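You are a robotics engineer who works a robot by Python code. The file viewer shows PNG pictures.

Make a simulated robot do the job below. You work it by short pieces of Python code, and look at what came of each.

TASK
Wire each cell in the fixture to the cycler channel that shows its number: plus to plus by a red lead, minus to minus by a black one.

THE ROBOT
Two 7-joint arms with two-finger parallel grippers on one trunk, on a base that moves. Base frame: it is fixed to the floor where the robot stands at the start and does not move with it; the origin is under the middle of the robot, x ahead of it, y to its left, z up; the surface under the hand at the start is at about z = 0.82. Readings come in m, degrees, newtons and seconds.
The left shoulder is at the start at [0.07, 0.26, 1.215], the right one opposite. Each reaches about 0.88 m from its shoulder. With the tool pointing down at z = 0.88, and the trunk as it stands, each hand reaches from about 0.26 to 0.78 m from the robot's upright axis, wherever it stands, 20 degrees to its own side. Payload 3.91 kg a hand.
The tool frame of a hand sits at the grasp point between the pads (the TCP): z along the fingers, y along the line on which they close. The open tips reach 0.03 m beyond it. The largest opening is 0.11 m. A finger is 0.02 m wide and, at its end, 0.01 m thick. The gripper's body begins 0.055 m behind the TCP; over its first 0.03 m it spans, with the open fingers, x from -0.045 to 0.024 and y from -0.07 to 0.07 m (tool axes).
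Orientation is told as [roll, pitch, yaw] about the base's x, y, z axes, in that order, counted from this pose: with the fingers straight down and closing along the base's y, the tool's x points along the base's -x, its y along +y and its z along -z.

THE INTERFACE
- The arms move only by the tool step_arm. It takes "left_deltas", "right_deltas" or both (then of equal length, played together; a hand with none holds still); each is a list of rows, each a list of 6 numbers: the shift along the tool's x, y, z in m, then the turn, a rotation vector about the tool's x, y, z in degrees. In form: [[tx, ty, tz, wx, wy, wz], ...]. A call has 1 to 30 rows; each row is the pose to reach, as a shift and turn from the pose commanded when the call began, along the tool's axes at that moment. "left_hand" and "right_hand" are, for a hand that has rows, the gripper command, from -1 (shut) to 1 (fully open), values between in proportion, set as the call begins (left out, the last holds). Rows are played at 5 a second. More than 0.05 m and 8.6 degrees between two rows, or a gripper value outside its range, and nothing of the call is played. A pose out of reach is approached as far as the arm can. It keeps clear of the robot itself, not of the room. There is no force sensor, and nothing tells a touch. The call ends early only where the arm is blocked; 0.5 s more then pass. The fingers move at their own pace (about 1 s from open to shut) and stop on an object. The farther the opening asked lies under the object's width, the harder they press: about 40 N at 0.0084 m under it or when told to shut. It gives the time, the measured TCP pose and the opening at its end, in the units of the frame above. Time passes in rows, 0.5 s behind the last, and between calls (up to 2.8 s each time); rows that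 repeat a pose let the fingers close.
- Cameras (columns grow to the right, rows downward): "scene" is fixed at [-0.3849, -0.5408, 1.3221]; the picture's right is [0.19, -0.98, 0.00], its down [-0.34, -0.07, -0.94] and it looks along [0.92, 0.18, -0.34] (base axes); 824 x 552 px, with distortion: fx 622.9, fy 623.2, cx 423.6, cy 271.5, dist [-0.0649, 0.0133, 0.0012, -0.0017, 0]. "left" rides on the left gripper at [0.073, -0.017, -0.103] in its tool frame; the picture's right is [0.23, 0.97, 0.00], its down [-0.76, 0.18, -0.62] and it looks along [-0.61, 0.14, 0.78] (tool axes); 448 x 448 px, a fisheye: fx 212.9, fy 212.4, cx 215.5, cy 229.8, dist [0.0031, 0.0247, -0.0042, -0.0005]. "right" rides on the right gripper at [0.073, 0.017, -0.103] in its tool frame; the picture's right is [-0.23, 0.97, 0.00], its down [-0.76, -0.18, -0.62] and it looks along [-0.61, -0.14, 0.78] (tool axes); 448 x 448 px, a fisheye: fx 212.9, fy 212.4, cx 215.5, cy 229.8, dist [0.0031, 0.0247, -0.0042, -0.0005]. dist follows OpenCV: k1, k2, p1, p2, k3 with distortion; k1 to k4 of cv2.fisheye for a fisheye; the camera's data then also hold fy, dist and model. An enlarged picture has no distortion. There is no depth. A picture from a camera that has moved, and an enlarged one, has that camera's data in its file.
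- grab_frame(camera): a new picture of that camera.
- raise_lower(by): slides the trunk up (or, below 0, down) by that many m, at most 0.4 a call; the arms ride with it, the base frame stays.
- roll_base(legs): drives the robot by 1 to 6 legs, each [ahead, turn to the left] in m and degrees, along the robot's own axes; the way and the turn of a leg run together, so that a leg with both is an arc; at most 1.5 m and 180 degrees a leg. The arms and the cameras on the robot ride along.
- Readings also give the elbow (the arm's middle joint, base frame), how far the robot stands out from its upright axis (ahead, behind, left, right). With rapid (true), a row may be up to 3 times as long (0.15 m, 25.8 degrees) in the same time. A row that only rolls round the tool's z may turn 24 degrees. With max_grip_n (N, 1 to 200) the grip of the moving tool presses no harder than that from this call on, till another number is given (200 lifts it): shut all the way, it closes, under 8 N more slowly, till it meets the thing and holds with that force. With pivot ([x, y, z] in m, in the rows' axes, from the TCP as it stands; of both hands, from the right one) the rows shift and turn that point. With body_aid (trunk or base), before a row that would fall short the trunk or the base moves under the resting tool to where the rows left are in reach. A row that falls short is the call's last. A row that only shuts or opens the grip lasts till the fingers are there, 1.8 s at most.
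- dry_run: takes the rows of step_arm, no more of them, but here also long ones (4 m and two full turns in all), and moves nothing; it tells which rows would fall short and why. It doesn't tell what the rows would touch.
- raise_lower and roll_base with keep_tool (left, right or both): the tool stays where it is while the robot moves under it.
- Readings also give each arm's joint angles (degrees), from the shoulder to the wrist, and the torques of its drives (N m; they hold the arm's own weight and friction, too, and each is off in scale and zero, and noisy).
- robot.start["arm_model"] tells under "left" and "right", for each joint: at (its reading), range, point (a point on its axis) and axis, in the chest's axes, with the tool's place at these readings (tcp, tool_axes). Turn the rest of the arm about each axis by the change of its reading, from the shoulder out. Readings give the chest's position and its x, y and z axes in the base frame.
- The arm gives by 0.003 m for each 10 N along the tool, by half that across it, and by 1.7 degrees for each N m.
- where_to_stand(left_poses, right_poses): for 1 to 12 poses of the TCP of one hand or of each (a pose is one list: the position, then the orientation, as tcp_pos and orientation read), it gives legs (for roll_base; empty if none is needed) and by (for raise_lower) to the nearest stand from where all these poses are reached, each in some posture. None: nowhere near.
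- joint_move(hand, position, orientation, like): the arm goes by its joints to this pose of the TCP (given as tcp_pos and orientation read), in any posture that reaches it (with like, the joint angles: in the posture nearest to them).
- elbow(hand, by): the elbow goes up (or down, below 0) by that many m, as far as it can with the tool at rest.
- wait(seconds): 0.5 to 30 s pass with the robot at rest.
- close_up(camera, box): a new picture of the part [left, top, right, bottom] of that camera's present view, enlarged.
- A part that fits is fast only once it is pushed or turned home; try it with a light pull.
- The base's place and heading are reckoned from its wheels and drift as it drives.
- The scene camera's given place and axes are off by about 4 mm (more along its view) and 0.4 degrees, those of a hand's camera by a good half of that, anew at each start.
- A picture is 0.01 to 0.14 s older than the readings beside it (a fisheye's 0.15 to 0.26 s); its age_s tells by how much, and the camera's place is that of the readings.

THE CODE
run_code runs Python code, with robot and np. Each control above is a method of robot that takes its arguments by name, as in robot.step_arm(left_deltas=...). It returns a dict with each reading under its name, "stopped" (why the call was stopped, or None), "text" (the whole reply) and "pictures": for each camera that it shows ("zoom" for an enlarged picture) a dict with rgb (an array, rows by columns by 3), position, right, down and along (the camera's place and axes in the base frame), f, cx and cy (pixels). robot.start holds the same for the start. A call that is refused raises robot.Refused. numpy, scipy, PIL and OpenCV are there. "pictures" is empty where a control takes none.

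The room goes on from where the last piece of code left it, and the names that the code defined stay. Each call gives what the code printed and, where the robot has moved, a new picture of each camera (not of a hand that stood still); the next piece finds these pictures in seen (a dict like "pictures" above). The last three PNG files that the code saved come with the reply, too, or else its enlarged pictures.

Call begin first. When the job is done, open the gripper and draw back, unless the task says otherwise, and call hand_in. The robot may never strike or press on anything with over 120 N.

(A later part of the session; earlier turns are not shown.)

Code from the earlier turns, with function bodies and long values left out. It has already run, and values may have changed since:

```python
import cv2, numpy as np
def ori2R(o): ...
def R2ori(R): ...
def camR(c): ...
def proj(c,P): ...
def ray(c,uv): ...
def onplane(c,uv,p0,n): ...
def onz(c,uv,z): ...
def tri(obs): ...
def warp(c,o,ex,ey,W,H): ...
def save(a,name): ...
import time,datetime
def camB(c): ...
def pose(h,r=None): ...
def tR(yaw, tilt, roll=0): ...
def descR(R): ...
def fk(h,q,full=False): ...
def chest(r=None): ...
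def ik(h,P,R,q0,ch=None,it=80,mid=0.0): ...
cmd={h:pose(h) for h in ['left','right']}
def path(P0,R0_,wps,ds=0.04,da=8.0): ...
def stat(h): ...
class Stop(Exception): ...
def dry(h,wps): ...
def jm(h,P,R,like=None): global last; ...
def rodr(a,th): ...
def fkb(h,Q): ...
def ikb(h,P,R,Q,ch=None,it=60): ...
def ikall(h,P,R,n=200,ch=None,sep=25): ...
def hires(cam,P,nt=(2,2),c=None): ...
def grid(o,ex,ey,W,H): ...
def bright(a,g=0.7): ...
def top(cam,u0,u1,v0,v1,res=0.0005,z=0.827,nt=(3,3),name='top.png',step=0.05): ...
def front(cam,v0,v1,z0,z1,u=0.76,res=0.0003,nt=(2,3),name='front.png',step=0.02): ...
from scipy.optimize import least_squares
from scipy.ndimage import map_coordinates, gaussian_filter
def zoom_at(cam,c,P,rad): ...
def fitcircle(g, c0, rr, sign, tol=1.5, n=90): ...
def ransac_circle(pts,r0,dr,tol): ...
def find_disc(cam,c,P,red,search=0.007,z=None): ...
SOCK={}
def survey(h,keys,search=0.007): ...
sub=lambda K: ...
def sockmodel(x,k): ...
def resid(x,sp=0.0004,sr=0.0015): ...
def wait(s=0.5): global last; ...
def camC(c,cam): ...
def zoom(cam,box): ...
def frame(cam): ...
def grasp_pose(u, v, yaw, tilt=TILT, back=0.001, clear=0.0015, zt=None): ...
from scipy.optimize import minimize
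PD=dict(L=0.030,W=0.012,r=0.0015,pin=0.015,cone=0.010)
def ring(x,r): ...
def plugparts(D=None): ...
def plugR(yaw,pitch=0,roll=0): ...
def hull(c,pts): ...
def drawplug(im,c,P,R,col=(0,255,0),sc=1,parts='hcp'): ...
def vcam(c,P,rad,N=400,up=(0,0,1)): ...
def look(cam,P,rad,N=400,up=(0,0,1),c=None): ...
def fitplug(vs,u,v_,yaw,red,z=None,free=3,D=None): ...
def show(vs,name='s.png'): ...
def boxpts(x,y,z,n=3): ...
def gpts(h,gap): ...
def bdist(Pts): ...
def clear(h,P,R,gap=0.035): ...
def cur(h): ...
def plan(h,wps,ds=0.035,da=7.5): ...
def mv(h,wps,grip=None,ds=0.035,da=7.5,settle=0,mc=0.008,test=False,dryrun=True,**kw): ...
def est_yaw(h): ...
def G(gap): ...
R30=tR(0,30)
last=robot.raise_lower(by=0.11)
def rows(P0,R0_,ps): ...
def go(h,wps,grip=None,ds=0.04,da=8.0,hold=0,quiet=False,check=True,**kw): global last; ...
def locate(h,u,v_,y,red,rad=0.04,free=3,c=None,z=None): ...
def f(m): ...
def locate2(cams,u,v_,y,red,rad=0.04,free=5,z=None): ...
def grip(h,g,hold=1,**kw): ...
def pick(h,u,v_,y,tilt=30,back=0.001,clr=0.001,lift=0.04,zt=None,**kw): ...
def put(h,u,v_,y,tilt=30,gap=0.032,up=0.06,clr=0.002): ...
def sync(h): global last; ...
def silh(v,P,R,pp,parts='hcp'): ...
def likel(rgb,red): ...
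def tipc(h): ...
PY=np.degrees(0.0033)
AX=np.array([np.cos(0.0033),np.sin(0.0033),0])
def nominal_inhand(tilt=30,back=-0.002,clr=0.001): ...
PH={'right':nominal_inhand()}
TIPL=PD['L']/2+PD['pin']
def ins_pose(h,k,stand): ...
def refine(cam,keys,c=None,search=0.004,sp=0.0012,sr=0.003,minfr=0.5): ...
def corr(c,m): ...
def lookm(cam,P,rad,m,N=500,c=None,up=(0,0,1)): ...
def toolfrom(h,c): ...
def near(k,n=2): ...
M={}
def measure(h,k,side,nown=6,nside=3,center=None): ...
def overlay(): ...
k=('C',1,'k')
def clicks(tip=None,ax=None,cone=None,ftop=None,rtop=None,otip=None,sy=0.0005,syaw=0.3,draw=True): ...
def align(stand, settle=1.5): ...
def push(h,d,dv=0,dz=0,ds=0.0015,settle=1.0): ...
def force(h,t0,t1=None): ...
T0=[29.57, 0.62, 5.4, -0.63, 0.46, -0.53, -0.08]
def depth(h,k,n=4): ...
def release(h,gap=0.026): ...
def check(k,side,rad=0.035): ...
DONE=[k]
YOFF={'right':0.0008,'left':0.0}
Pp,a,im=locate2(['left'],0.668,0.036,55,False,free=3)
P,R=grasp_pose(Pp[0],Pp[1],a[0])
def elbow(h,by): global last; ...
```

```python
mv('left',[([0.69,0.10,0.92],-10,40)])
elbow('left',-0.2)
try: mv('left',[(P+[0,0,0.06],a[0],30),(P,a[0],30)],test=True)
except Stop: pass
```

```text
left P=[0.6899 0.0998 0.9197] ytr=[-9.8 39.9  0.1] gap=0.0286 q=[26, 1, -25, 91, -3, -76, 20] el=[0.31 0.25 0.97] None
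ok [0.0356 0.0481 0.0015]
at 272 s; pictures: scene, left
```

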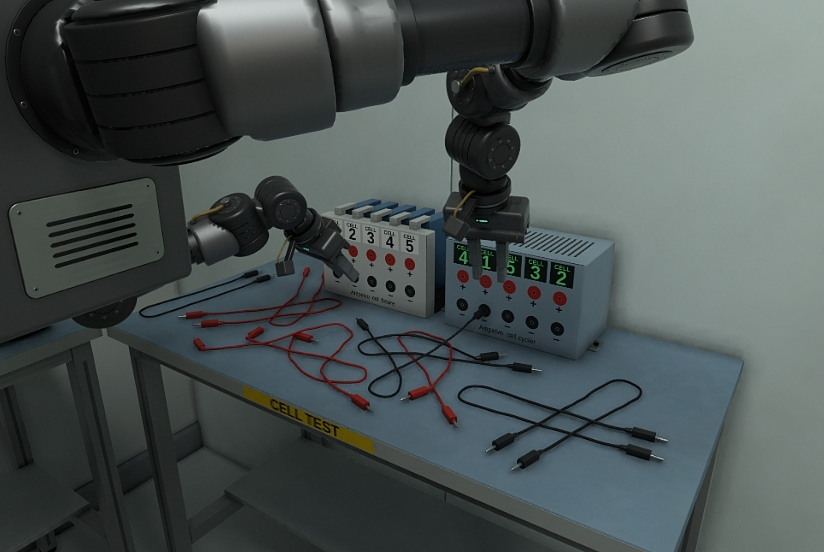

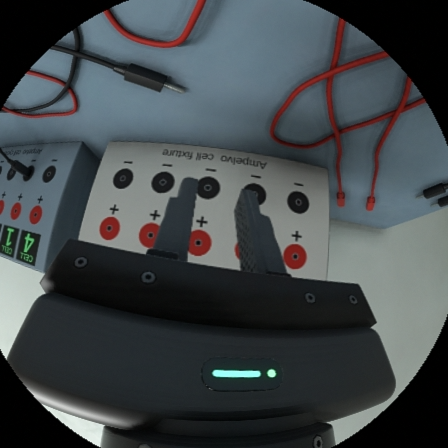

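```python
def hover(h,u,v_,y,red,via=(),gap=0.028,tilt=30,hz=0.05,cams=None,free=3):
    P,R=grasp_pose(u,v_,y,tilt)
    mv(h,list(via)+[(P+[0,0,hz],y,tilt)],grip=G(gap),settle=1.2); print(stat(h))
    Pp,a,im=locate2(cams or [h],u,v_,y,red,free=free); return Pp,a,im
def take(h,Pp,a,back=-0.002,clr=0.0005,tilt=30,lift=0.04):
    pick(h,Pp[0],Pp[1],a[0],back=back,clr=clr,tilt=tilt,lift=lift)
    p,Rp=nominal_inhand(tilt,back,clr); PH[h]=(p+[0,YOFF[h],0],Rp)
    return bright(look(h,tipc(h),0.025)['rgb'],0.6)
Pp,a,im=hover('left',Pp[0],Pp[1],a[0],False)
im2=take('left',Pp,a); show([im,im2])
```

```text
left P=[0.6609 0.0196 0.9046] ytr=[61.4 29.9  0.1] gap=0.0286 q=[49, -14, -62, 50, 38, -104, 74] el=[0.4  0.14 1.07]
plug [0.6666 0.03   0.8286] [62.1  0.   0. ] 0.72
at [-0.0001 -0.     -0.0002]
gap 0.0108
left P=[0.6601 0.0188 0.8937] ytr=[61.8 29.8  0.1] gap=0.0108 q=[47, -13, -54, 54, 6, -104, 101] el=[0.4  0.15 1.07]
at 282 s; pictures: scene, left, s.png
```

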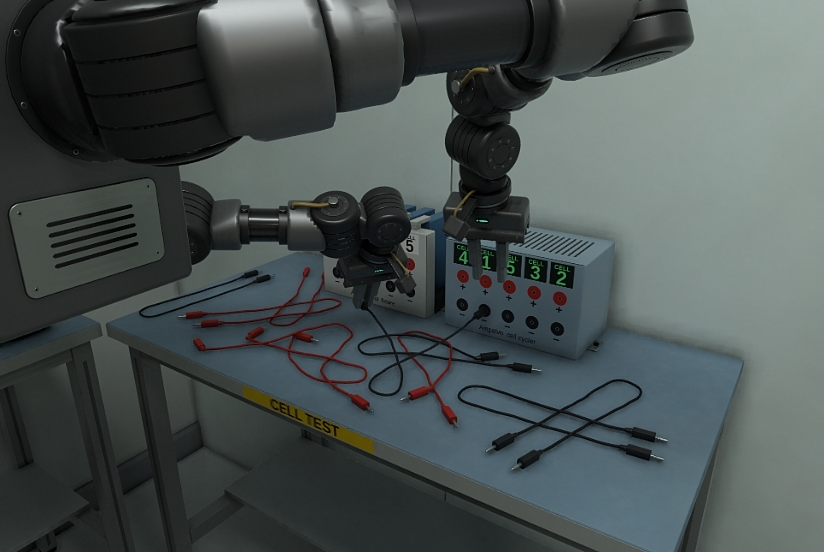

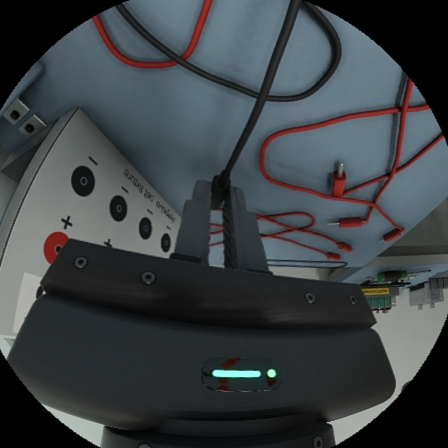

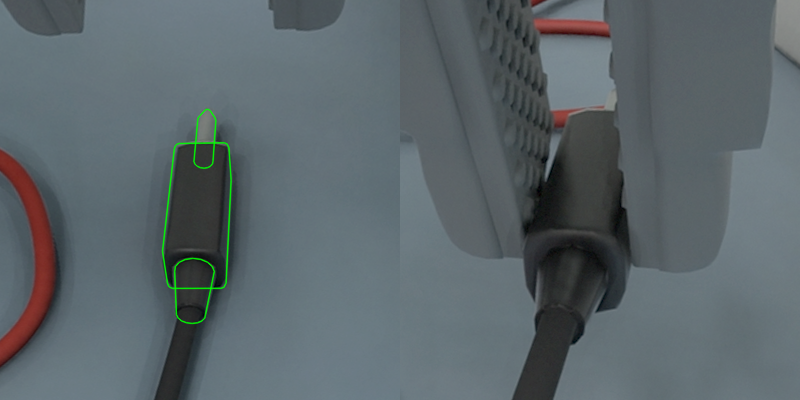

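```python
ZT=0.8213; ZP=ZT+0.0056
p,Rp=PH['left']; PH['left']=(p+Rp@np.array([0.003,0,-0.0018]),Rp)
def sidepose(k):
    v=SOCK[k][1]
    return ('right',([0.62,min(v-0.21,-0.06),1.0],70,25)) if k[0]=='F' else ('left',([0.62,max(v+0.21,0.0),1.0],-70,25))
def approach(h,k,stand=0.007,via=()):
    P,y,t=ins_pose(h,k,stand)
    mv(h,list(via)+[(P+[-0.05,0,0.03],y,t),(P+[-0.02,0,0],y,t)],ds=0.025); mv(h,[(P,y,t)],ds=0.008,settle=1.0); print(stat(h))
k=('F',0,'k')
approach('left',k,via=[([0.65,0.08,0.95],30,35)])
sync('right'); mv('right',[sidepose(k)[1]],grip=1,settle=1.5)
measure('left',k,'right',nown=4,nside=2)
```

```text
left P=[0.7081 0.1755 0.9004] ytr=[ 0.2 30.  -0.2] gap=0.0108 q=[30, 3, -15, 83, -23, -82, 37] el=[0.33 0.27 0.99]
left discs ['F1k', 'F2k'] corr [ 0.5 -0.2  0.9 -0.1  1.1  1.2] res 0.2
right discs ['F1k', 'F0r', 'F0k'] corr [-1.   0.2  0.3 -1.1 -0.1 -1.1] res 0.5
tool-cmd [0.8 0.3 0.7] [ 0.24 29.86 -0.12] tip-sock [-6.2  0.3  0.6]
at 292 s; pictures: scene, right, left, s.png
```

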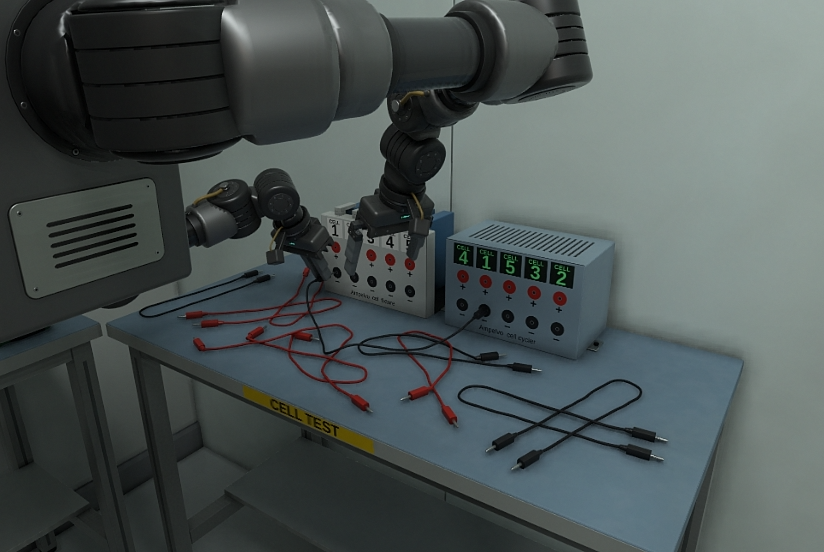

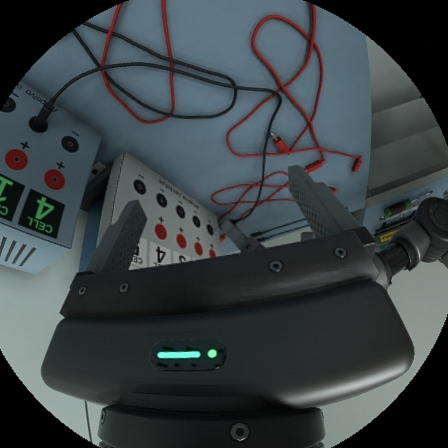

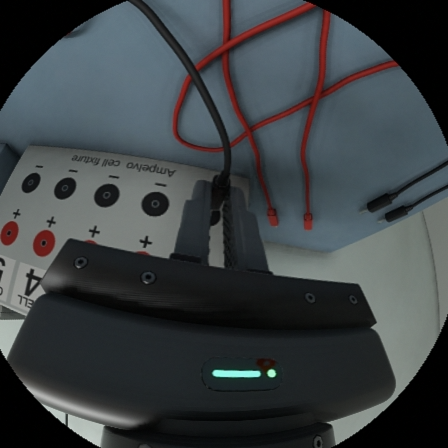

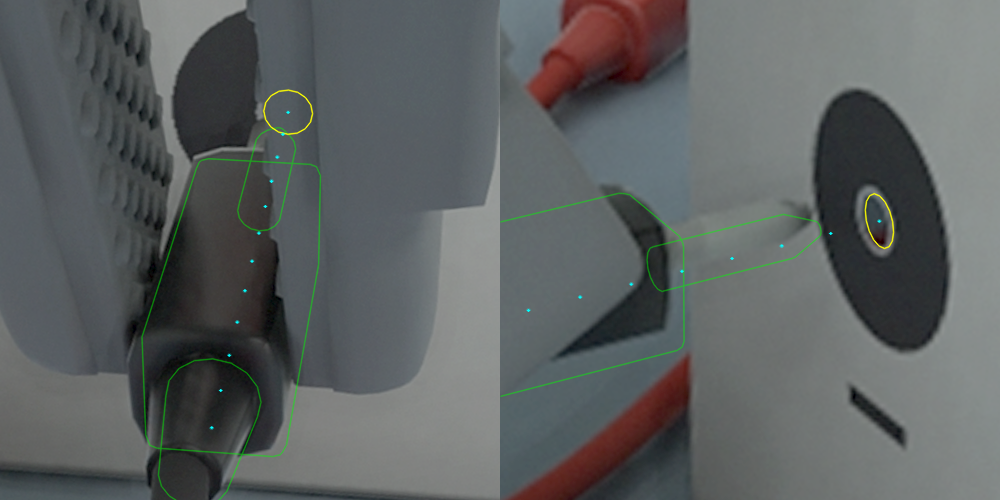

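```python
clicks(tip=(813,213),ax=(680,250),cone=(185,472),ftop=149,sy=0.001,draw=False)
align(0.002)
measure('left',k,'right',nown=4,nside=2)
```

```text
dx [-0.34  0.61 -0.59  0.91  0.03] res [ 0.1  0.5  0.3  0.1  0.4 -1.1  0.6 -0.1 -0.1  0.1  0.1] p [-0.3  0.6 31.5]
tip-sock [-6.24  0.9   1.78] yaw,pitch [0.3 0.8]
left discs ['F1k', 'F2k'] corr [-0.8 -0.8  1.9  0.5  0.8 -0.5] res 0.4
right discs ['F1k', 'F0r', 'F0k'] corr [-0.7  0.4 -0.9 -0.5 -0.8 -0.9] res 0.3
tool-cmd [1.  1.2 0.7] [ 0.28 29.12  0.01] tip-sock [-1.8  1.  -0. ]
at 294 s; pictures: scene, left, s.png
```

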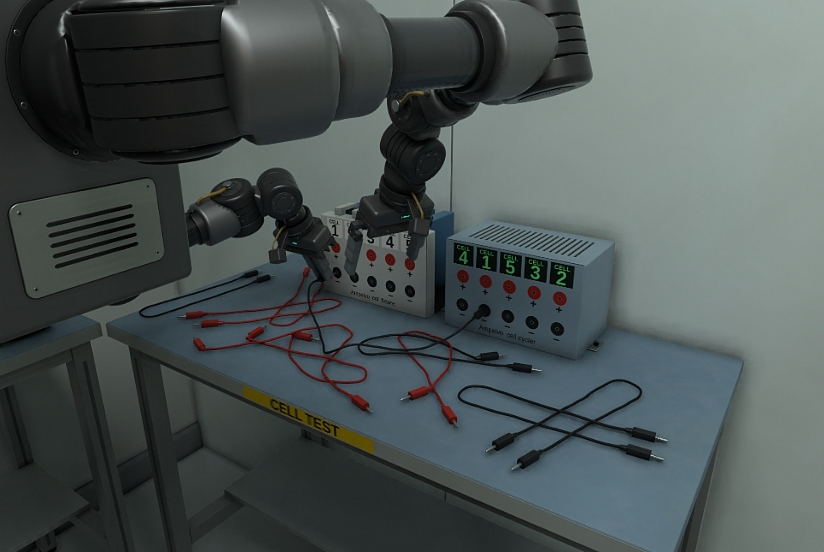

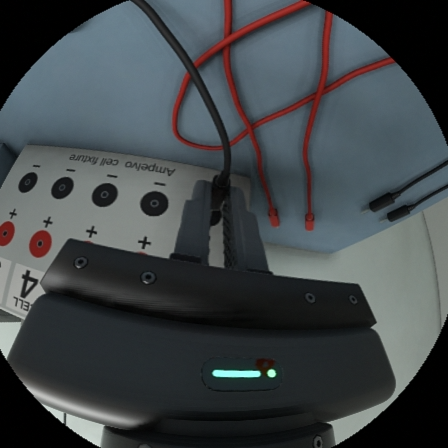

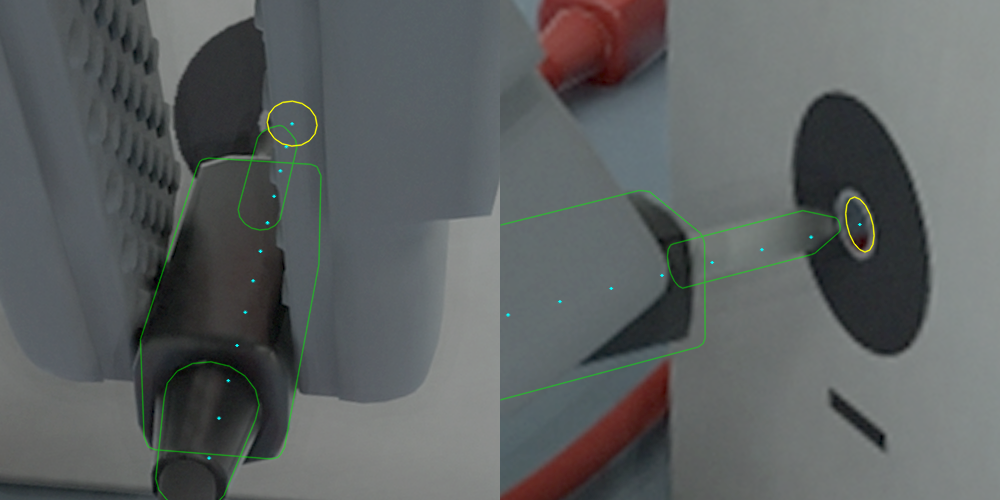

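```python
import io,contextlib
def depth(h,k,n=4,verbose=True):
    c=frame(h)
    with contextlib.redirect_stdout(io.StringIO()) as o: m=refine(h,near(k)[:n],c)
    nd=o.getvalue().split(']')[0].count("'")//2
    Pt,Rt=toolfrom(h,corr(c,m)); p,Rp=PH[h]
    tip=Pt+Rt@(p+Rp[:,0]*TIPL); e=tip-SOCK[k]; e=np.array([e@AX,e[1]-e[0]*AX[1],e[2]]); off=Pt-cmd[h][0]
    if verbose: print(f' n={nd} tool-cmd',(off*1000).round(1),descR(Rt).round(1),'tip',(e*1000).round(1))
    return e,off
def push(h,d,dv=0,dz=0,ds=0.0015,settle=1.0):
    P,y,t,r=cur(h); mv(h,[(P+AX*d+[0,dv,dz],y,t,r)],ds=ds,settle=settle,dryrun=False,mc=0.004)
def insert(h,k,n=4):
    for i in range(4):
        e,off0=depth(h,k,n)
        if np.hypot(e[1],e[2])<0.0005 or i==3: break
        push(h,0,-e[1],-e[2])
    push(h,0.0045-e[0],-e[1]*.5,-e[2]*.5); e,off=depth(h,k,n)
    if e[0]<0.003 or np.hypot(e[1],e[2])>0.0025: print('NOT IN'); push(h,-0.007); return False
    dl=off-off0
    push(h,0.0115-e[0],0.6*dl[1],0.6*dl[2]); e,off=depth(h,k,n)
    if e[0]<0.008: print('STUCK early'); return False
    push(h,0.0165-e[0]+0.001); e,off=depth(h,k,n); lag=off0[0]-off[0]
    for i in range(5):
        if e[0]>0.0148 and lag>0.0035: break
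        if lag>0.008: print('HARD'); break
        push(h,0.002); e,off=depth(h,k,n); lag=off0[0]-off[0]
    e1=e[0]; push(h,-lag-0.0015,ds=0.002); e,off=depth(h,k,n)
    print('seated %.1f, after light pull %.1f (pull %.1f mm)'%(e1*1000,e[0]*1000,(off[0]-off0[0])*1000))
    push(h,off[0]-off0[0]+0.0003,settle=0)
    return e1>0.0148 and e1-e[0]<0.0012
def finish(h,k,side):
    ok=insert(h,k)
    if ok:
        release(h); DONE.append(k); show([check(k,side),check(k,'scene')])
    else: measure(h,k,side,nown=4,nside=2)
finish('left',k,'right')
```

```text
n=2 tool-cmd [1.  1.2 0.7] [ 0.3 29.1  0. ] tip [-1.8  1.  -0. ]
 n=2 tool-cmd [1.6 1.  0.4] [ 0.3 29.2  0.1] tip [-1.2 -0.1 -0.2]
 n=2 tool-cmd [0.9 1.1 0.3] [ 0.5 29.2  0.2] tip [ 3.8  0.2 -0.2]
 n=2 tool-cmd [0.5 1.  0.3] [ 0.5 29.1  0.2] tip [11.   0.2 -0.4]
 n=2 tool-cmd [-3.3  1.   0.7] [ 0.5 28.6  0.3] tip [13.5  0.3 -0.3]
 n=2 tool-cmd [-1.4  1.1  0.6] [ 0.4 28.7  0.3] tip [17.5  0.3 -0.3]
 n=2 tool-cmd [-3.1  1.2  0.5] [ 0.3 28.6  0.2] tip [17.7  0.2 -0.5]
 n=2 tool-cmd [ 2.9  1.1 -0.2] [ 0.4 29.4  0. ] tip [17.9  0.2 -0.6]
seated 17.7, after light pull 17.9 (pull 1.3 mm)
right discs ['F1k', 'F0r', 'F2k'] corr [-0.7  0.4 -1.  -0.6 -0.6 -1.5] res 0.3
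scene discs ['F1k', 'F0r', 'F2k'] corr [ 0.  -0.   0.  -0.  -0.   0.1] res 0.1
at 312 s; pictures: scene, left, s.png
```

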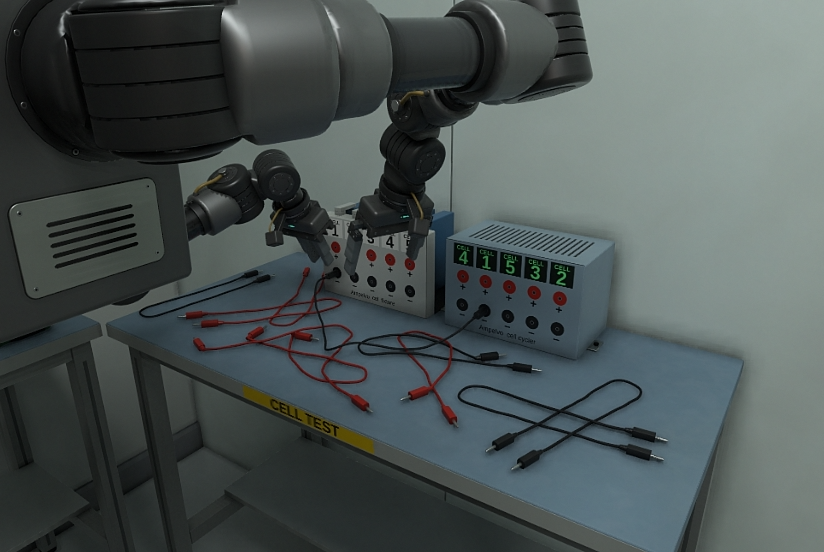

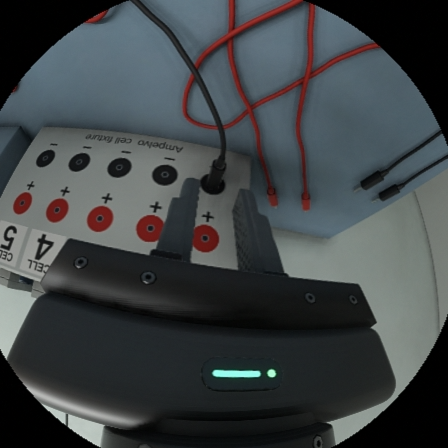

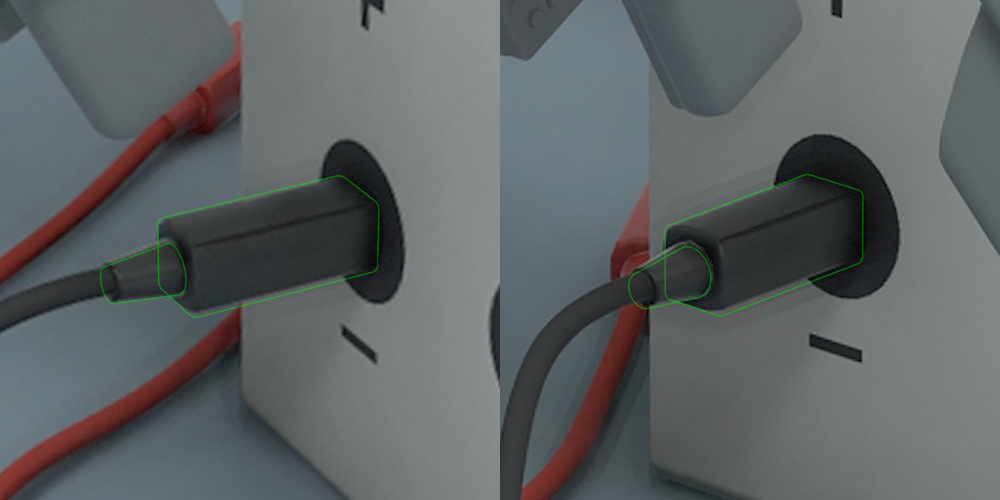

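```python
PD['pin']=0.017; TIPL=0.032; YOFF['left']=0.0006
mv('left',[([0.68,0.16,0.94],-10,40)]); elbow('left',0.25)
mv('left',[([0.60,0.36,1.08],-30,15)],grip=1)
mv('right',[([0.63,-0.22,1.06],5,0)],settle=1.2)
a=top('right',0.40,0.78,-0.56,0.12,res=0.0006,name='top.png',nt=(2,4),z=ZP-0.002)
```

```text
left P=[0.6802 0.1596 0.9398] ytr=[-10.   40.2   0. ] gap=0.0258 q=[76, 30, -97, 97, -46, -45, 130] el=[0.45 0.42 1.21] None
at 322 s; pictures: scene, right, left, top.png
```

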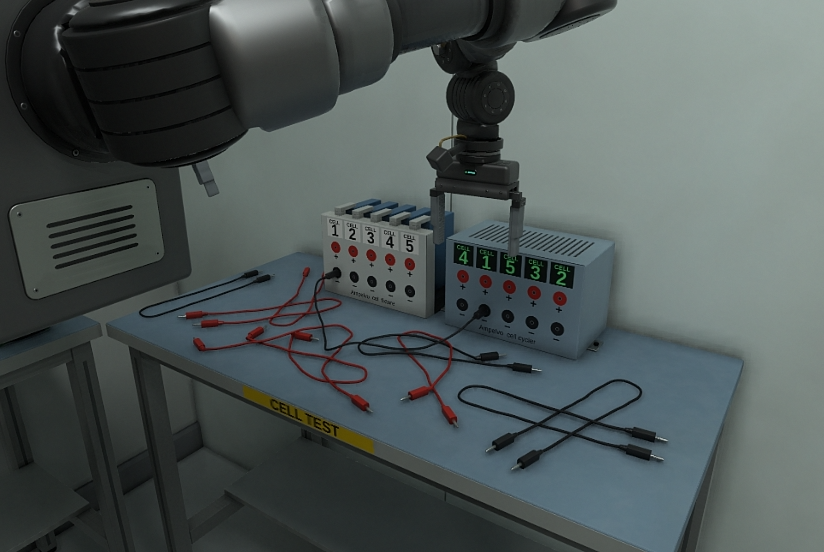

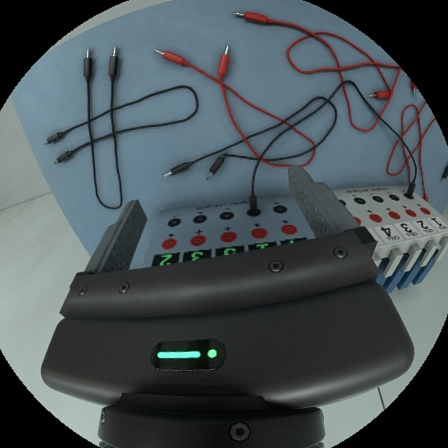

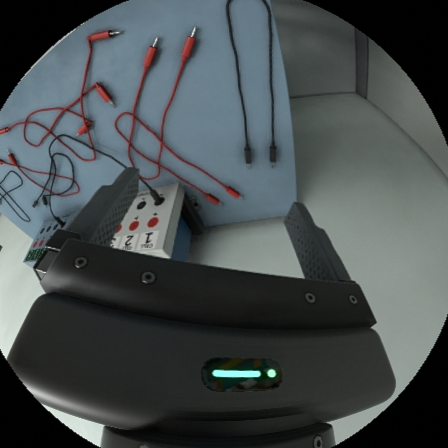

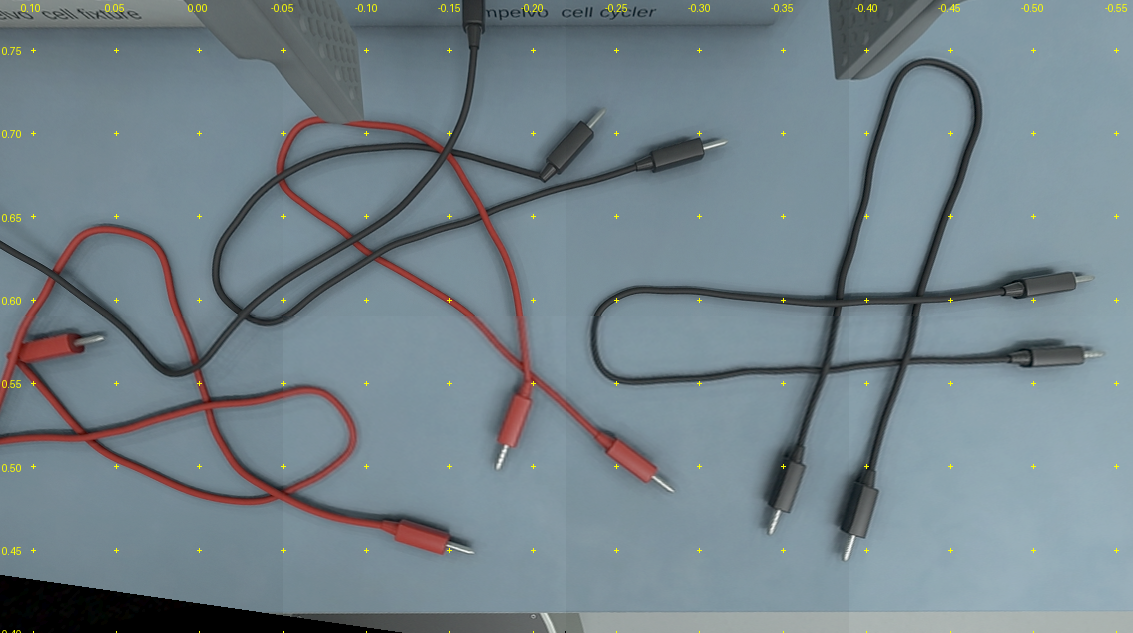

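```python
def tboxes(h,gap):
    sg=1 if h=='right' else -1; g=gap/2
    return [((-.01,.01),(g,g+.011),(0.005,.03)),((-.01,.01),(-g-.011,-g),(0.005,.03)),((-.011,.011),(g,g+.018),(-.055,0.01)),((-.011,.011),(-g-.018,-g),(-.055,0.01)),
            ((-.045,.024),(-.07,.07),(-.085,-.055)),((-.048,.035),(-.072,.072),(-.12,-.085)),((.055,.10),(sg*.017-.022,sg*.017+.022),(-.14,-.09))]
def plugclear(h,P,R,gap,skip=()):
    ks=[k for k in DONE if k not in skip]
    if not ks: return 1
    Q=(np.array([SOCK[k]-AX*s for k in ks for s in (0.005,0.015,0.025,0.035,0.045)])-P)@R; d=9
    for b in tboxes(h,gap):
        lo,hi=np.array(b).T; d=min(d,np.linalg.norm(np.maximum(np.maximum(lo-Q,Q-hi),0),axis=1).min()-0.007)
    return d
def clear(h,P,R,gap=0.035):
    F,B=gpts(h,gap); F=F@R.T+P; B=B@R.T+P
    return min(bdist(B),B[:,2].min()-ZT,plugclear(h,P,R,gap)+0.004),bdist(F),F[:,2].min()-ZT
cp,cR=chest(); print(cp)
for u,v_,y in [(0.687,-0.287,-76),(0.69,-0.225,-40)]:
    print(clear('right',*grasp_pose(u,v_,y),0.028),[ (o[0].round().astype(int).tolist(),round(o[2])) for o in ikall('right',*grasp_pose(u,v_,y),n=100)][:3])
for dz in (0,-0.05,-0.1):
    print(dz,[ (o[0].round().astype(int).tolist(),round(o[2])) for o in ikall('right',SOCK['F',2,'k']-[0.008,0,0]-0.03*R30[:,2],R30,n=100,ch=(cp+[0,0,dz],cR))][:3])
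```

```text
[0.0509 0.0003 1.2973]
(np.float64(0.009174928789820735), np.float64(0.0465166715082318), np.float64(0.0014999999999999458)) [([46, 8, -24, 52, -65, -98, 153], 17), ([42, 8, -50, 59, 49, -100, 61], 15), ([40, 10, -29, 64, -27, -101, 121], 14)]
(np.float64(0.02509093946819446), np.float64(0.0517050023289527), np.float64(0.0014999999999999458)) [([34, 7, -46, 74, 55, -89, 26], 26), ([36, 12, -32, 77, -43, -90, 108], 25), ([33, 11, -44, 79, 26, -91, 52], 24)]
0 [([58, -17, -53, 35, -29, -62, 80], 6), ([50, -19, -42, 40, -1, -68, 47], 4), ([67, -20, -72, 23, -44, -44, 105], 3)]
-0.05 [([65, -16, -56, 37, -47, -62, 98], 7), ([56, -16, -43, 46, -25, -74, 70], 7), ([75, -19, -81, 28, -57, -38, 123], 4)]
-0.1 [([67, -16, -47, 41, -55, -69, 100], 7), ([58, -16, -38, 51, -33, -81, 73], 7), ([78, -17, -74, 33, -65, -43, 125], 6)]
at 322 s; pictures: none, as the robot has not moved
```

```python
mv('right',[([0.68,-0.27,0.94],5,40)],grip=G(0.028)); elbow('right',-0.22)
Pp,a,im=hover('right',0.687,-0.287,-76,False); show([im])
```

```text
right P=[ 0.6791 -0.2709  0.9392] ytr=[ 5.  40.   0.3] gap=0.0287 q=[37, 33, -31, 97, -62, -58, 93] el=[ 0.34 -0.45  1.05] None
right P=[ 0.6836 -0.2719  0.9035] ytr=[-75.9  30.1   0.2] gap=0.0287 q=[41, 7, -18, 68, -43, -109, 128] el=[ 0.39 -0.29  1.03]
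plug [ 0.684  -0.2792  0.8269] [-75.8   0.    0. ] 0.9
at 331 s; pictures: scene, right, s.png
```

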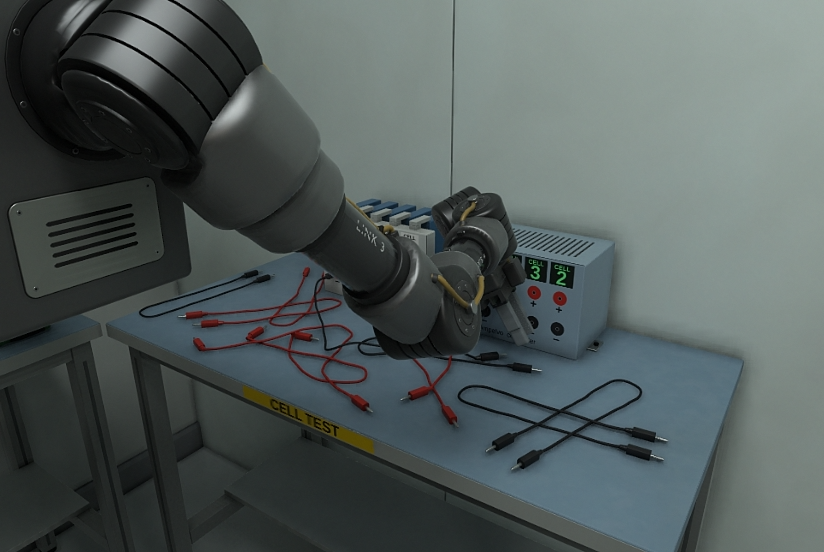

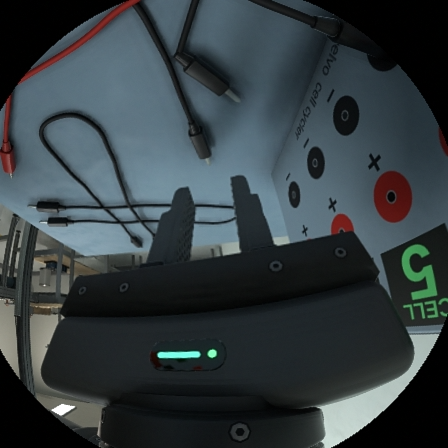

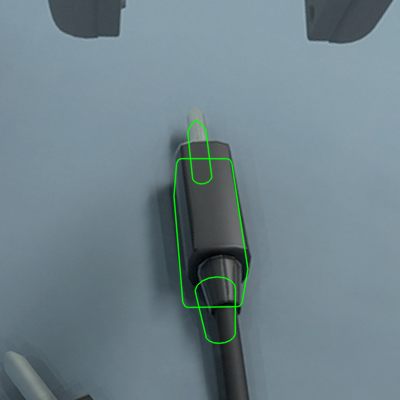

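```python
def contour_pts(v,P,R,pp):
    hs={k:hull(v,pp[k]@R.T+P) for k in 'hcp'}; out=[]
    for k,H in hs.items():
        H=H.astype(float); cen=H.mean(0); E=np.roll(H,-1,0)-H; Ls=np.linalg.norm(E,axis=1); s=np.r_[0,np.cumsum(Ls)]
        t=np.linspace(0,s[-1],int(s[-1]/3),endpoint=False); i=np.searchsorted(s,t,side='right')-1
        p=H[i]+E[i]*((t-s[i])/Ls[i])[:,None]; n=np.c_[E[i,1],-E[i,0]]/Ls[i][:,None]; n*=np.sign(((p-cen)*n).sum(1))[:,None]
        keep=np.ones(len(p),bool)
        for k2,H2 in hs.items():
            if k2!=k: keep&=np.array([cv2.pointPolygonTest(H2.astype(np.float32),(float(a),float(b)),False)<0 for a,b in p])
        out.append((p[keep],n[keep]))
    return np.vstack([o[0] for o in out]),np.vstack([o[1] for o in out])
def gradim(rgb,sg):
    a=np.log(rgb.astype(float)+12); a=np.dstack([a.mean(2),2.5*(a[...,2]-a[...,0])])
    return gaussian_filter(a,(sg,sg,0),order=(0,1,0))*sg,gaussian_filter(a,(sg,sg,0),order=(1,0,0))*sg
def escore(G_,p,n):
    gx,gy=G_; x=p[...,0].ravel(); y=p[...,1].ravel(); nn=np.broadcast_to(n,p.shape).reshape(-1,2); g=0
    for ch in (0,1): g=g+(map_coordinates(gx[...,ch],[y,x],order=1)*nn[:,0]+map_coordinates(gy[...,ch],[y,x],order=1)*nn[:,1])**2
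    w=1+1.0*np.abs(nn[:,1])
    return (w*np.tanh(np.sqrt(g)/0.12)).reshape(p.shape[:-1]).mean(-1)
def fitplug(vs,u,v_,yaw,red,z=None,free=3,D=None):
    if isinstance(vs,dict): vs=[vs]
    z=z or ZP; pp=plugparts(D); v=vs[0]; G2=gradim(v['rgb'],3); best=(-1,)
    d=np.arange(-0.012,0.0121,0.00075); DU,DV=np.meshgrid(d,d); off=np.c_[DU.ravel(),DV.ravel(),0*DU.ravel()]; P0=np.array([u,v_,z])
    sh=proj(v,P0+off)-proj(v,P0)
    for dy in np.arange(-15,15.1,3):
        p,n=contour_pts(v,P0,plugR(yaw+dy),pp); s=escore(G2,p[None]+sh[:,None],n); i=s.argmax()
        if s[i]>best[0]: best=(s[i],off[i],dy)
    def un(x):
        x=np.r_[x,np.zeros(6-len(x))]
        return P0+best[1]+np.array([x[0],x[1],x[3]])*.001,(yaw+best[2]+x[2]*3,x[4]*3,x[5]*5)
    x=np.zeros(free)
    for sg,st in [(3,1),(1.5,0.4)]:
        GG=[gradim(v['rgb'],sg) for v in vs]
        def cost(x):
            P,a=un(x); return -np.mean([escore(g,*contour_pts(v,P,plugR(*a),pp)) for v,g in zip(vs,GG)])
        s=minimize(cost,x,method='Nelder-Mead',options=dict(initial_simplex=np.vstack([x,x+st*np.eye(free)]),xatol=0.03,fatol=0.001)); x=s.x
    P,a=un(x); return P,a,-s.fun,s.fun
t0=time.time(); Pp,a,im=locate2(['right'],0.687,-0.287,-76,False,free=3); print(time.time()-t0); show([im])
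```

```text
plug [ 0.6846 -0.2843  0.8269] [-74.6   0.    0. ] 1.06
2.8676509857177734
at 331 s; pictures: s.png
```

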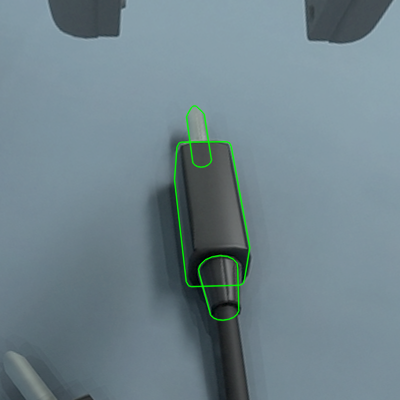

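```python
def take(h,Pp,a,back=-0.0015,clr=0.0008,tilt=30,lift=0.04):
    pick(h,Pp[0],Pp[1],a[0],back=back,clr=clr,tilt=tilt,lift=lift)
    assert 0.0095<last[h+'_finger_gap']<0.013, 'odd gap'
    p,Rp=nominal_inhand(tilt,back,clr); PH[h]=(p+[0,YOFF[h],0],Rp)
def present(h,k,via=(),stand=0.007,sp=None):
    approach(h,k,stand=stand,via=via)
    s,w=sidepose(k); sync(s); mv(s,[sp or w],grip=1,settle=1.5)
    measure(h,k,s,nown=4,nside=2)
take('right',Pp,a)
k=('C',3,'k'); present('right',k,via=[([0.66,-0.29,0.93],-30,32)])
```

```text
at [ 0.0008 -0.0005 -0.0005]
gap 0.0109
right P=[ 0.6809 -0.2709  0.8914] ytr=[-74.7  29.9   0.1] gap=0.0109 q=[40, 8, -20, 68, -41, -107, 126] el=[ 0.39 -0.3   1.03]
right P=[ 0.7119 -0.2639  0.8963] ytr=[ 0.2 29.8  0.2] gap=0.0109 q=[32, 11, -4, 80, -54, -76, 57] el=[ 0.35 -0.33  1.  ]
right discs ['C2k', 'C4k', 'C1k'] corr [-0.8 -0.6 -1.   0.6 -1.3 -1. ] res 0.2
left discs ['C2k', 'C3r', 'C3k'] corr [ 0.5  0.3  0.3 -1.5  0.9 -0.6] res 0.2
tool-cmd [-0.5 -0.6 -0.5] [-0.12 29.83  0.1 ] tip-sock [-7.6 -0.8 -0.6]
at 347 s; pictures: scene, right, left, s.png
```

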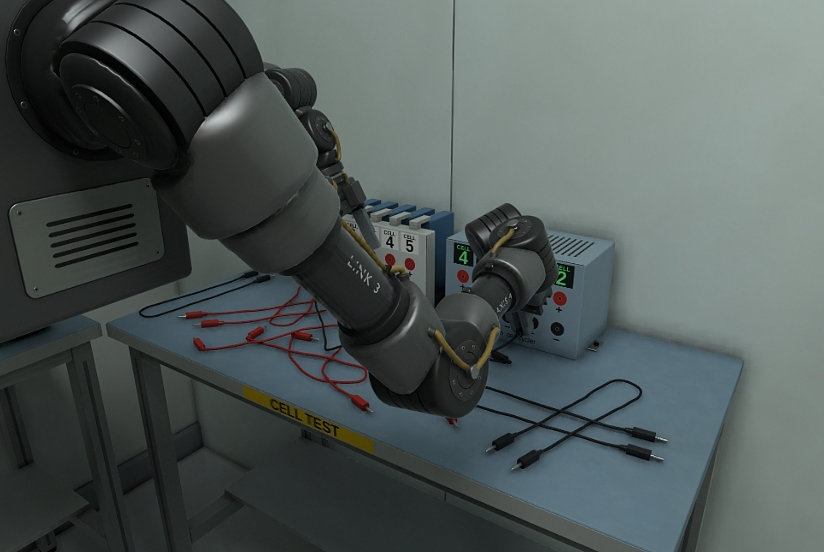

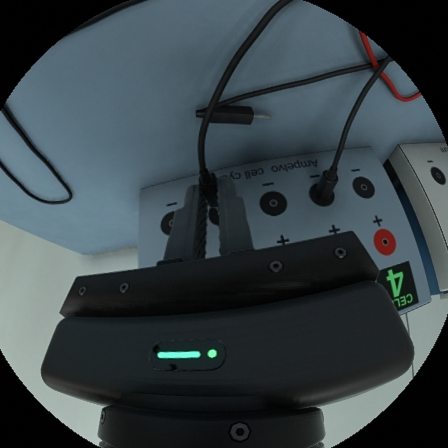

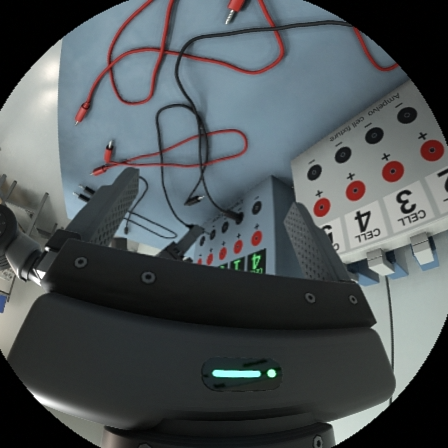

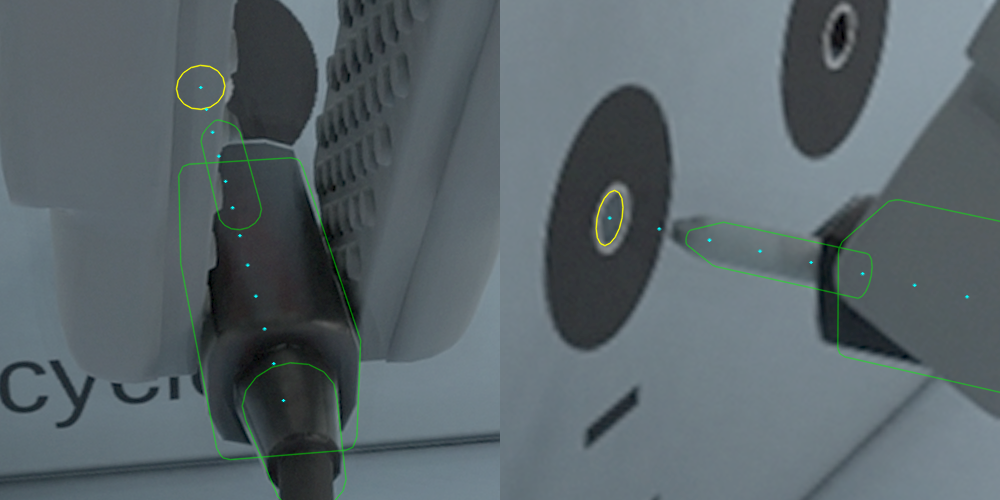

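```python
def insert(h,k,n=4):
    for i in range(4):
        e,off0=depth(h,k,n)
        if np.hypot(e[1],e[2])<0.0005 or i==3: break
        push(h,0,-e[1],-e[2])
    push(h,0.0055-e[0],-e[1]*.5,-e[2]*.5); e,off=depth(h,k,n)
    if e[0]<0.0037 or np.hypot(e[1],e[2])>0.0025: print('NOT IN'); push(h,-0.008); return False
    dl=off-off0
    push(h,0.0115-e[0],0.6*dl[1],0.6*dl[2]); e,off=depth(h,k,n)
    if e[0]<0.008: print('STUCK early'); return False
    push(h,0.0185-e[0]); e,off=depth(h,k,n); lag=off0[0]-off[0]
    for i in range(5):
        if e[0]>0.0158 and lag>0.0035: break
        if lag>0.008: print('HARD'); break
        push(h,0.002); e,off=depth(h,k,n); lag=off0[0]-off[0]
    e1=e[0]; push(h,-lag-0.0015,ds=0.002); e,off=depth(h,k,n)
    print('seated %.1f, after light pull %.1f (pull %.1f mm)'%(e1*1000,e[0]*1000,(off[0]-off0[0])*1000))
    push(h,off[0]-off0[0]+0.0003,settle=0)
    return e1>0.0158 and e1-e[0]<0.0012
_clicks=clicks
def clicks(tip=None,ax=None,cone=None,ftop=None,otip=None,sy=0.0006,syaw=0.3,draw=False):
    h=M['h']; p0,Rp0=PH[h]; Pt,Rt=M['Pt'],M['Rt']; v1,v2=M['v1'],M['v2']; L=PD['L']/2
    def un(x): return p0+x[:3]*.001, Rp0@plugR(x[4],x[3])
    def f(x):
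        p,Rp=un(x); P=Pt+Rt@p; R=Rt@Rp; o=[]
        if tip is not None: o+=list((proj(v2,P+R[:,0]*TIPL)-np.array(tip)+[500,0])/2.5)
        if ax is not None:
            a,b=proj(v2,np.array([P+R[:,0]*TIPL,P+R[:,0]*L])); n=(b-a)/np.linalg.norm(b-a); q=np.array(ax)-[500,0]-a; o+=[(q[0]*n[1]-q[1]*n[0])/2.5]
        for uv,loc,s in [(cone,[-L-PD['cone'],0,0],4),(otip,[TIPL,0,0],3)]:
            if uv is not None: o+=list((proj(v1,P+R@np.array(loc))-np.array(uv))/s)
        if ftop is not None: o+=[(proj(v1,P+R@np.array([L,0,0.006]))[1]-ftop)/5]
        o+=[(p[1]-YOFF[h])/sy,x[0]/5,x[2]/5,x[3]/10,np.degrees(Rp[1,0])/syaw]
        return np.array(o)
    s=least_squares(f,np.zeros(5)); PH[h]=un(s.x); p,Rp=PH[h]; R=Rt@Rp; tp=Pt+Rt@p+R[:,0]*TIPL
    print('dx',s.x.round(2),'res',s.fun.round(1),'p',(p*1000).round(1)); print('tip-sock',((tp-SOCK[M['k']])*1000).round(2),'yaw,pitch',np.degrees([R[1,0],R[2,0]]).round(1))
    assert np.abs(s.fun).max()<3.5,'poor fit'
    if draw: overlay()
def plug(**kw):
    clicks(**kw); align(0.002); h,k=M['h'],M['k']; finish(h,k,'left' if h=='right' else 'right')
plug(tip=(671,230),ax=(815,263),cone=(304,457),ftop=141)
```

```text
dx [-1.85  0.11  0.43 -0.57 -0.05] res [-0.2  0.5 -0.5  0.1  0.3 -0.5  0.2 -0.4  0.1 -0.1 -0.2] p [-0.5  0.9 29.9]
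tip-sock [-5.79 -0.75 -0.42] yaw,pitch [-0.2 -0.7]
 n=3 tool-cmd [ 0.1 -0.2 -1.1] [ 0.4 30.5 -0.1] tip [-1.4  0.4 -0.7]
 n=3 tool-cmd [ 0.2  0.1 -1.1] [ 0.5 30.6 -0. ] tip [-1.2  0.4  0.1]
 n=3 tool-cmd [ 0.1 -0.4 -1.2] [ 0.6 30.3  0.1] tip [ 5.2 -0.1 -0.2]
 n=3 tool-cmd [-0.1 -0.  -0.9] [ 0.6 30.   0. ] tip [11.2 -0.  -0.3]
 n=3 tool-cmd [-2.3 -0.2 -0.9] [ 0.8 30.   0. ] tip [16.2 -0.  -0.2]
 n=3 tool-cmd [-2.9  0.1 -0.8] [ 0.6 30.  -0.1] tip [17.6  0.  -0.2]
CLEARANCE [0.0129 0.0001 0.0456]
Traceback (most recent call last):
  File "code66", line 33, in finish
    ok=insert(h,k)
  File "code72", line 16, in insert
    push(h,0.002); e,off=depth(h,k,n); lag=off0[0]-off[0]
    ~~~~^^^^^^^^^
  File "code66", line 12, in push
    P,y,t,r=cur(h); mv(h,[(P+AX*d+[0,dv,dz],y,t,r)],ds=ds,settle=settle,dryrun=False,mc=0.004)
                    ~~^^^^^^^^^^^^^^^^^^^^^^^^^^^^^^^^^^^^^^^^^^^^^^^^^^^^^^^^^^^^^^^^^^^^^^^^
  File "code24", line 35, in mv
    if cl[0]<mc or cl[1]<0.0005 or cl[2]<0.0002: print('CLEARANCE',cl); raise Stop()
                                                                        ^^^^^^^^^^^^
Stop
at 359 s; pictures: scene, right, 941_zoom.png, 942_zoom.png, 943_zoom.png
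```

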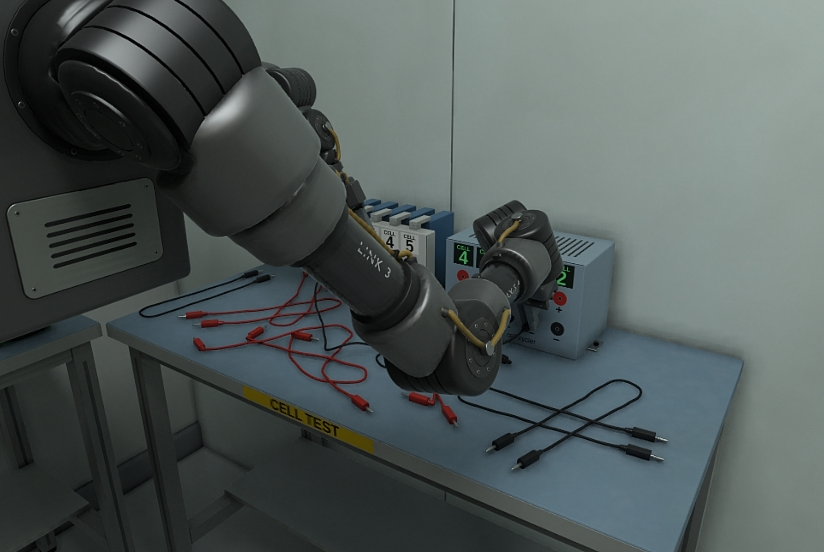

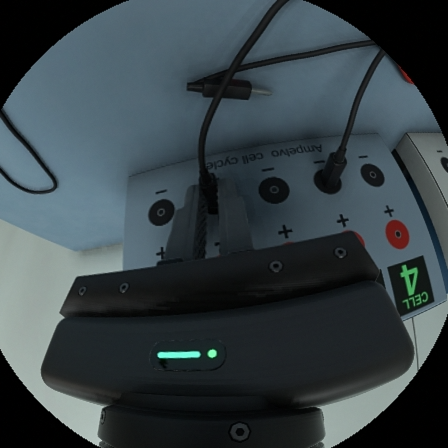

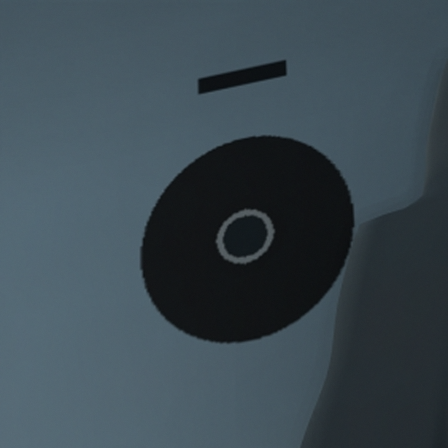

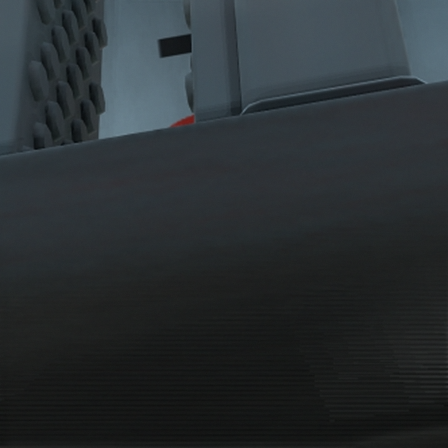

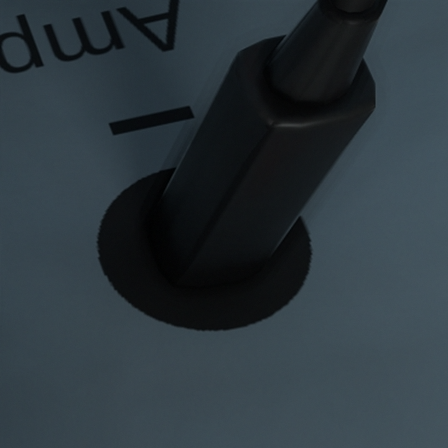

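```python
def push(h,d,dv=0,dz=0,ds=0.0015,settle=1.0):
    P,R=cmd[h]; P1=P+AX*d+[0,dv,dz]; assert clear(h,P1,R,0.011)[0]>0.002
    go(h,(P1,R),ds=ds,quiet=True,check=False)
    if settle: wait(settle)
h='right'; push(h,0.0015); e,off=depth(h,k); push(h,off[0]-0.0017,ds=0.002); e,off=depth(h,k); push(h,off[0],settle=0)
release(h); DONE.append(k); show([check(k,'left')])
```

```text
n=3 tool-cmd [-4.2 -0.  -0.8] [ 0.6 29.8 -0.1] tip [17.7 -0.  -0.3]
 n=3 tool-cmd [ 1.4 -0.  -1.2] [ 0.6 30.4  0. ] tip [17.7 -0.  -0.2]
left discs ['C2k', 'C3r', 'C1k'] corr [-0.1  0.5 -0.4 -2.3  0.3  0.5] res 0.4
at 367 s; pictures: scene, right, s.png
```

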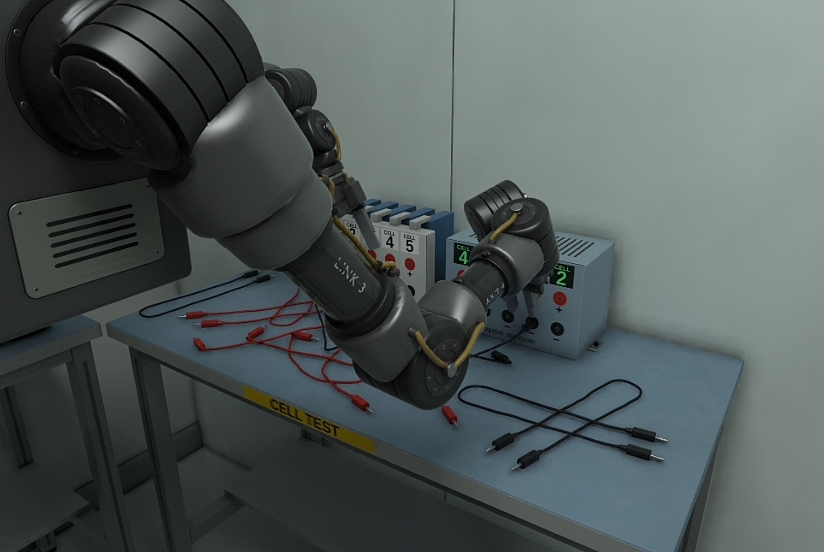

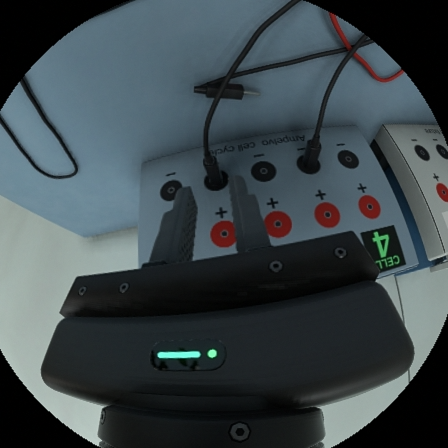

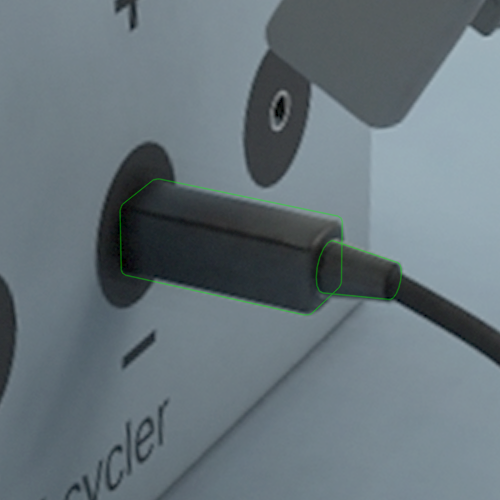

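```python
mv('right',[([0.68,-0.27,0.95],5,40)]); elbow('right',0.3)
mv('right',[([0.66,-0.27,1.02],5,0)],grip=1,settle=1.2)
a=top('right',0.46,0.78,-0.38,0.08,res=0.0005,name='top.png',nt=(2,3),z=ZP)
v=look('left',[0.69,-0.23,0.84],0.09,500); show([bright(v['rgb'],0.6),bright(look('scene',[0.69,-0.23,0.84],0.09,500)['rgb'],0.6)])
```

```text
right P=[ 0.682  -0.2706  0.9484] ytr=[ 5.  40.2  0.2] gap=0.0257 q=[84, 42, -110, 101, -37, -39, 130] el=[ 0.42 -0.49  1.26] None
at 374 s; pictures: scene, right, top.png, s.png
```

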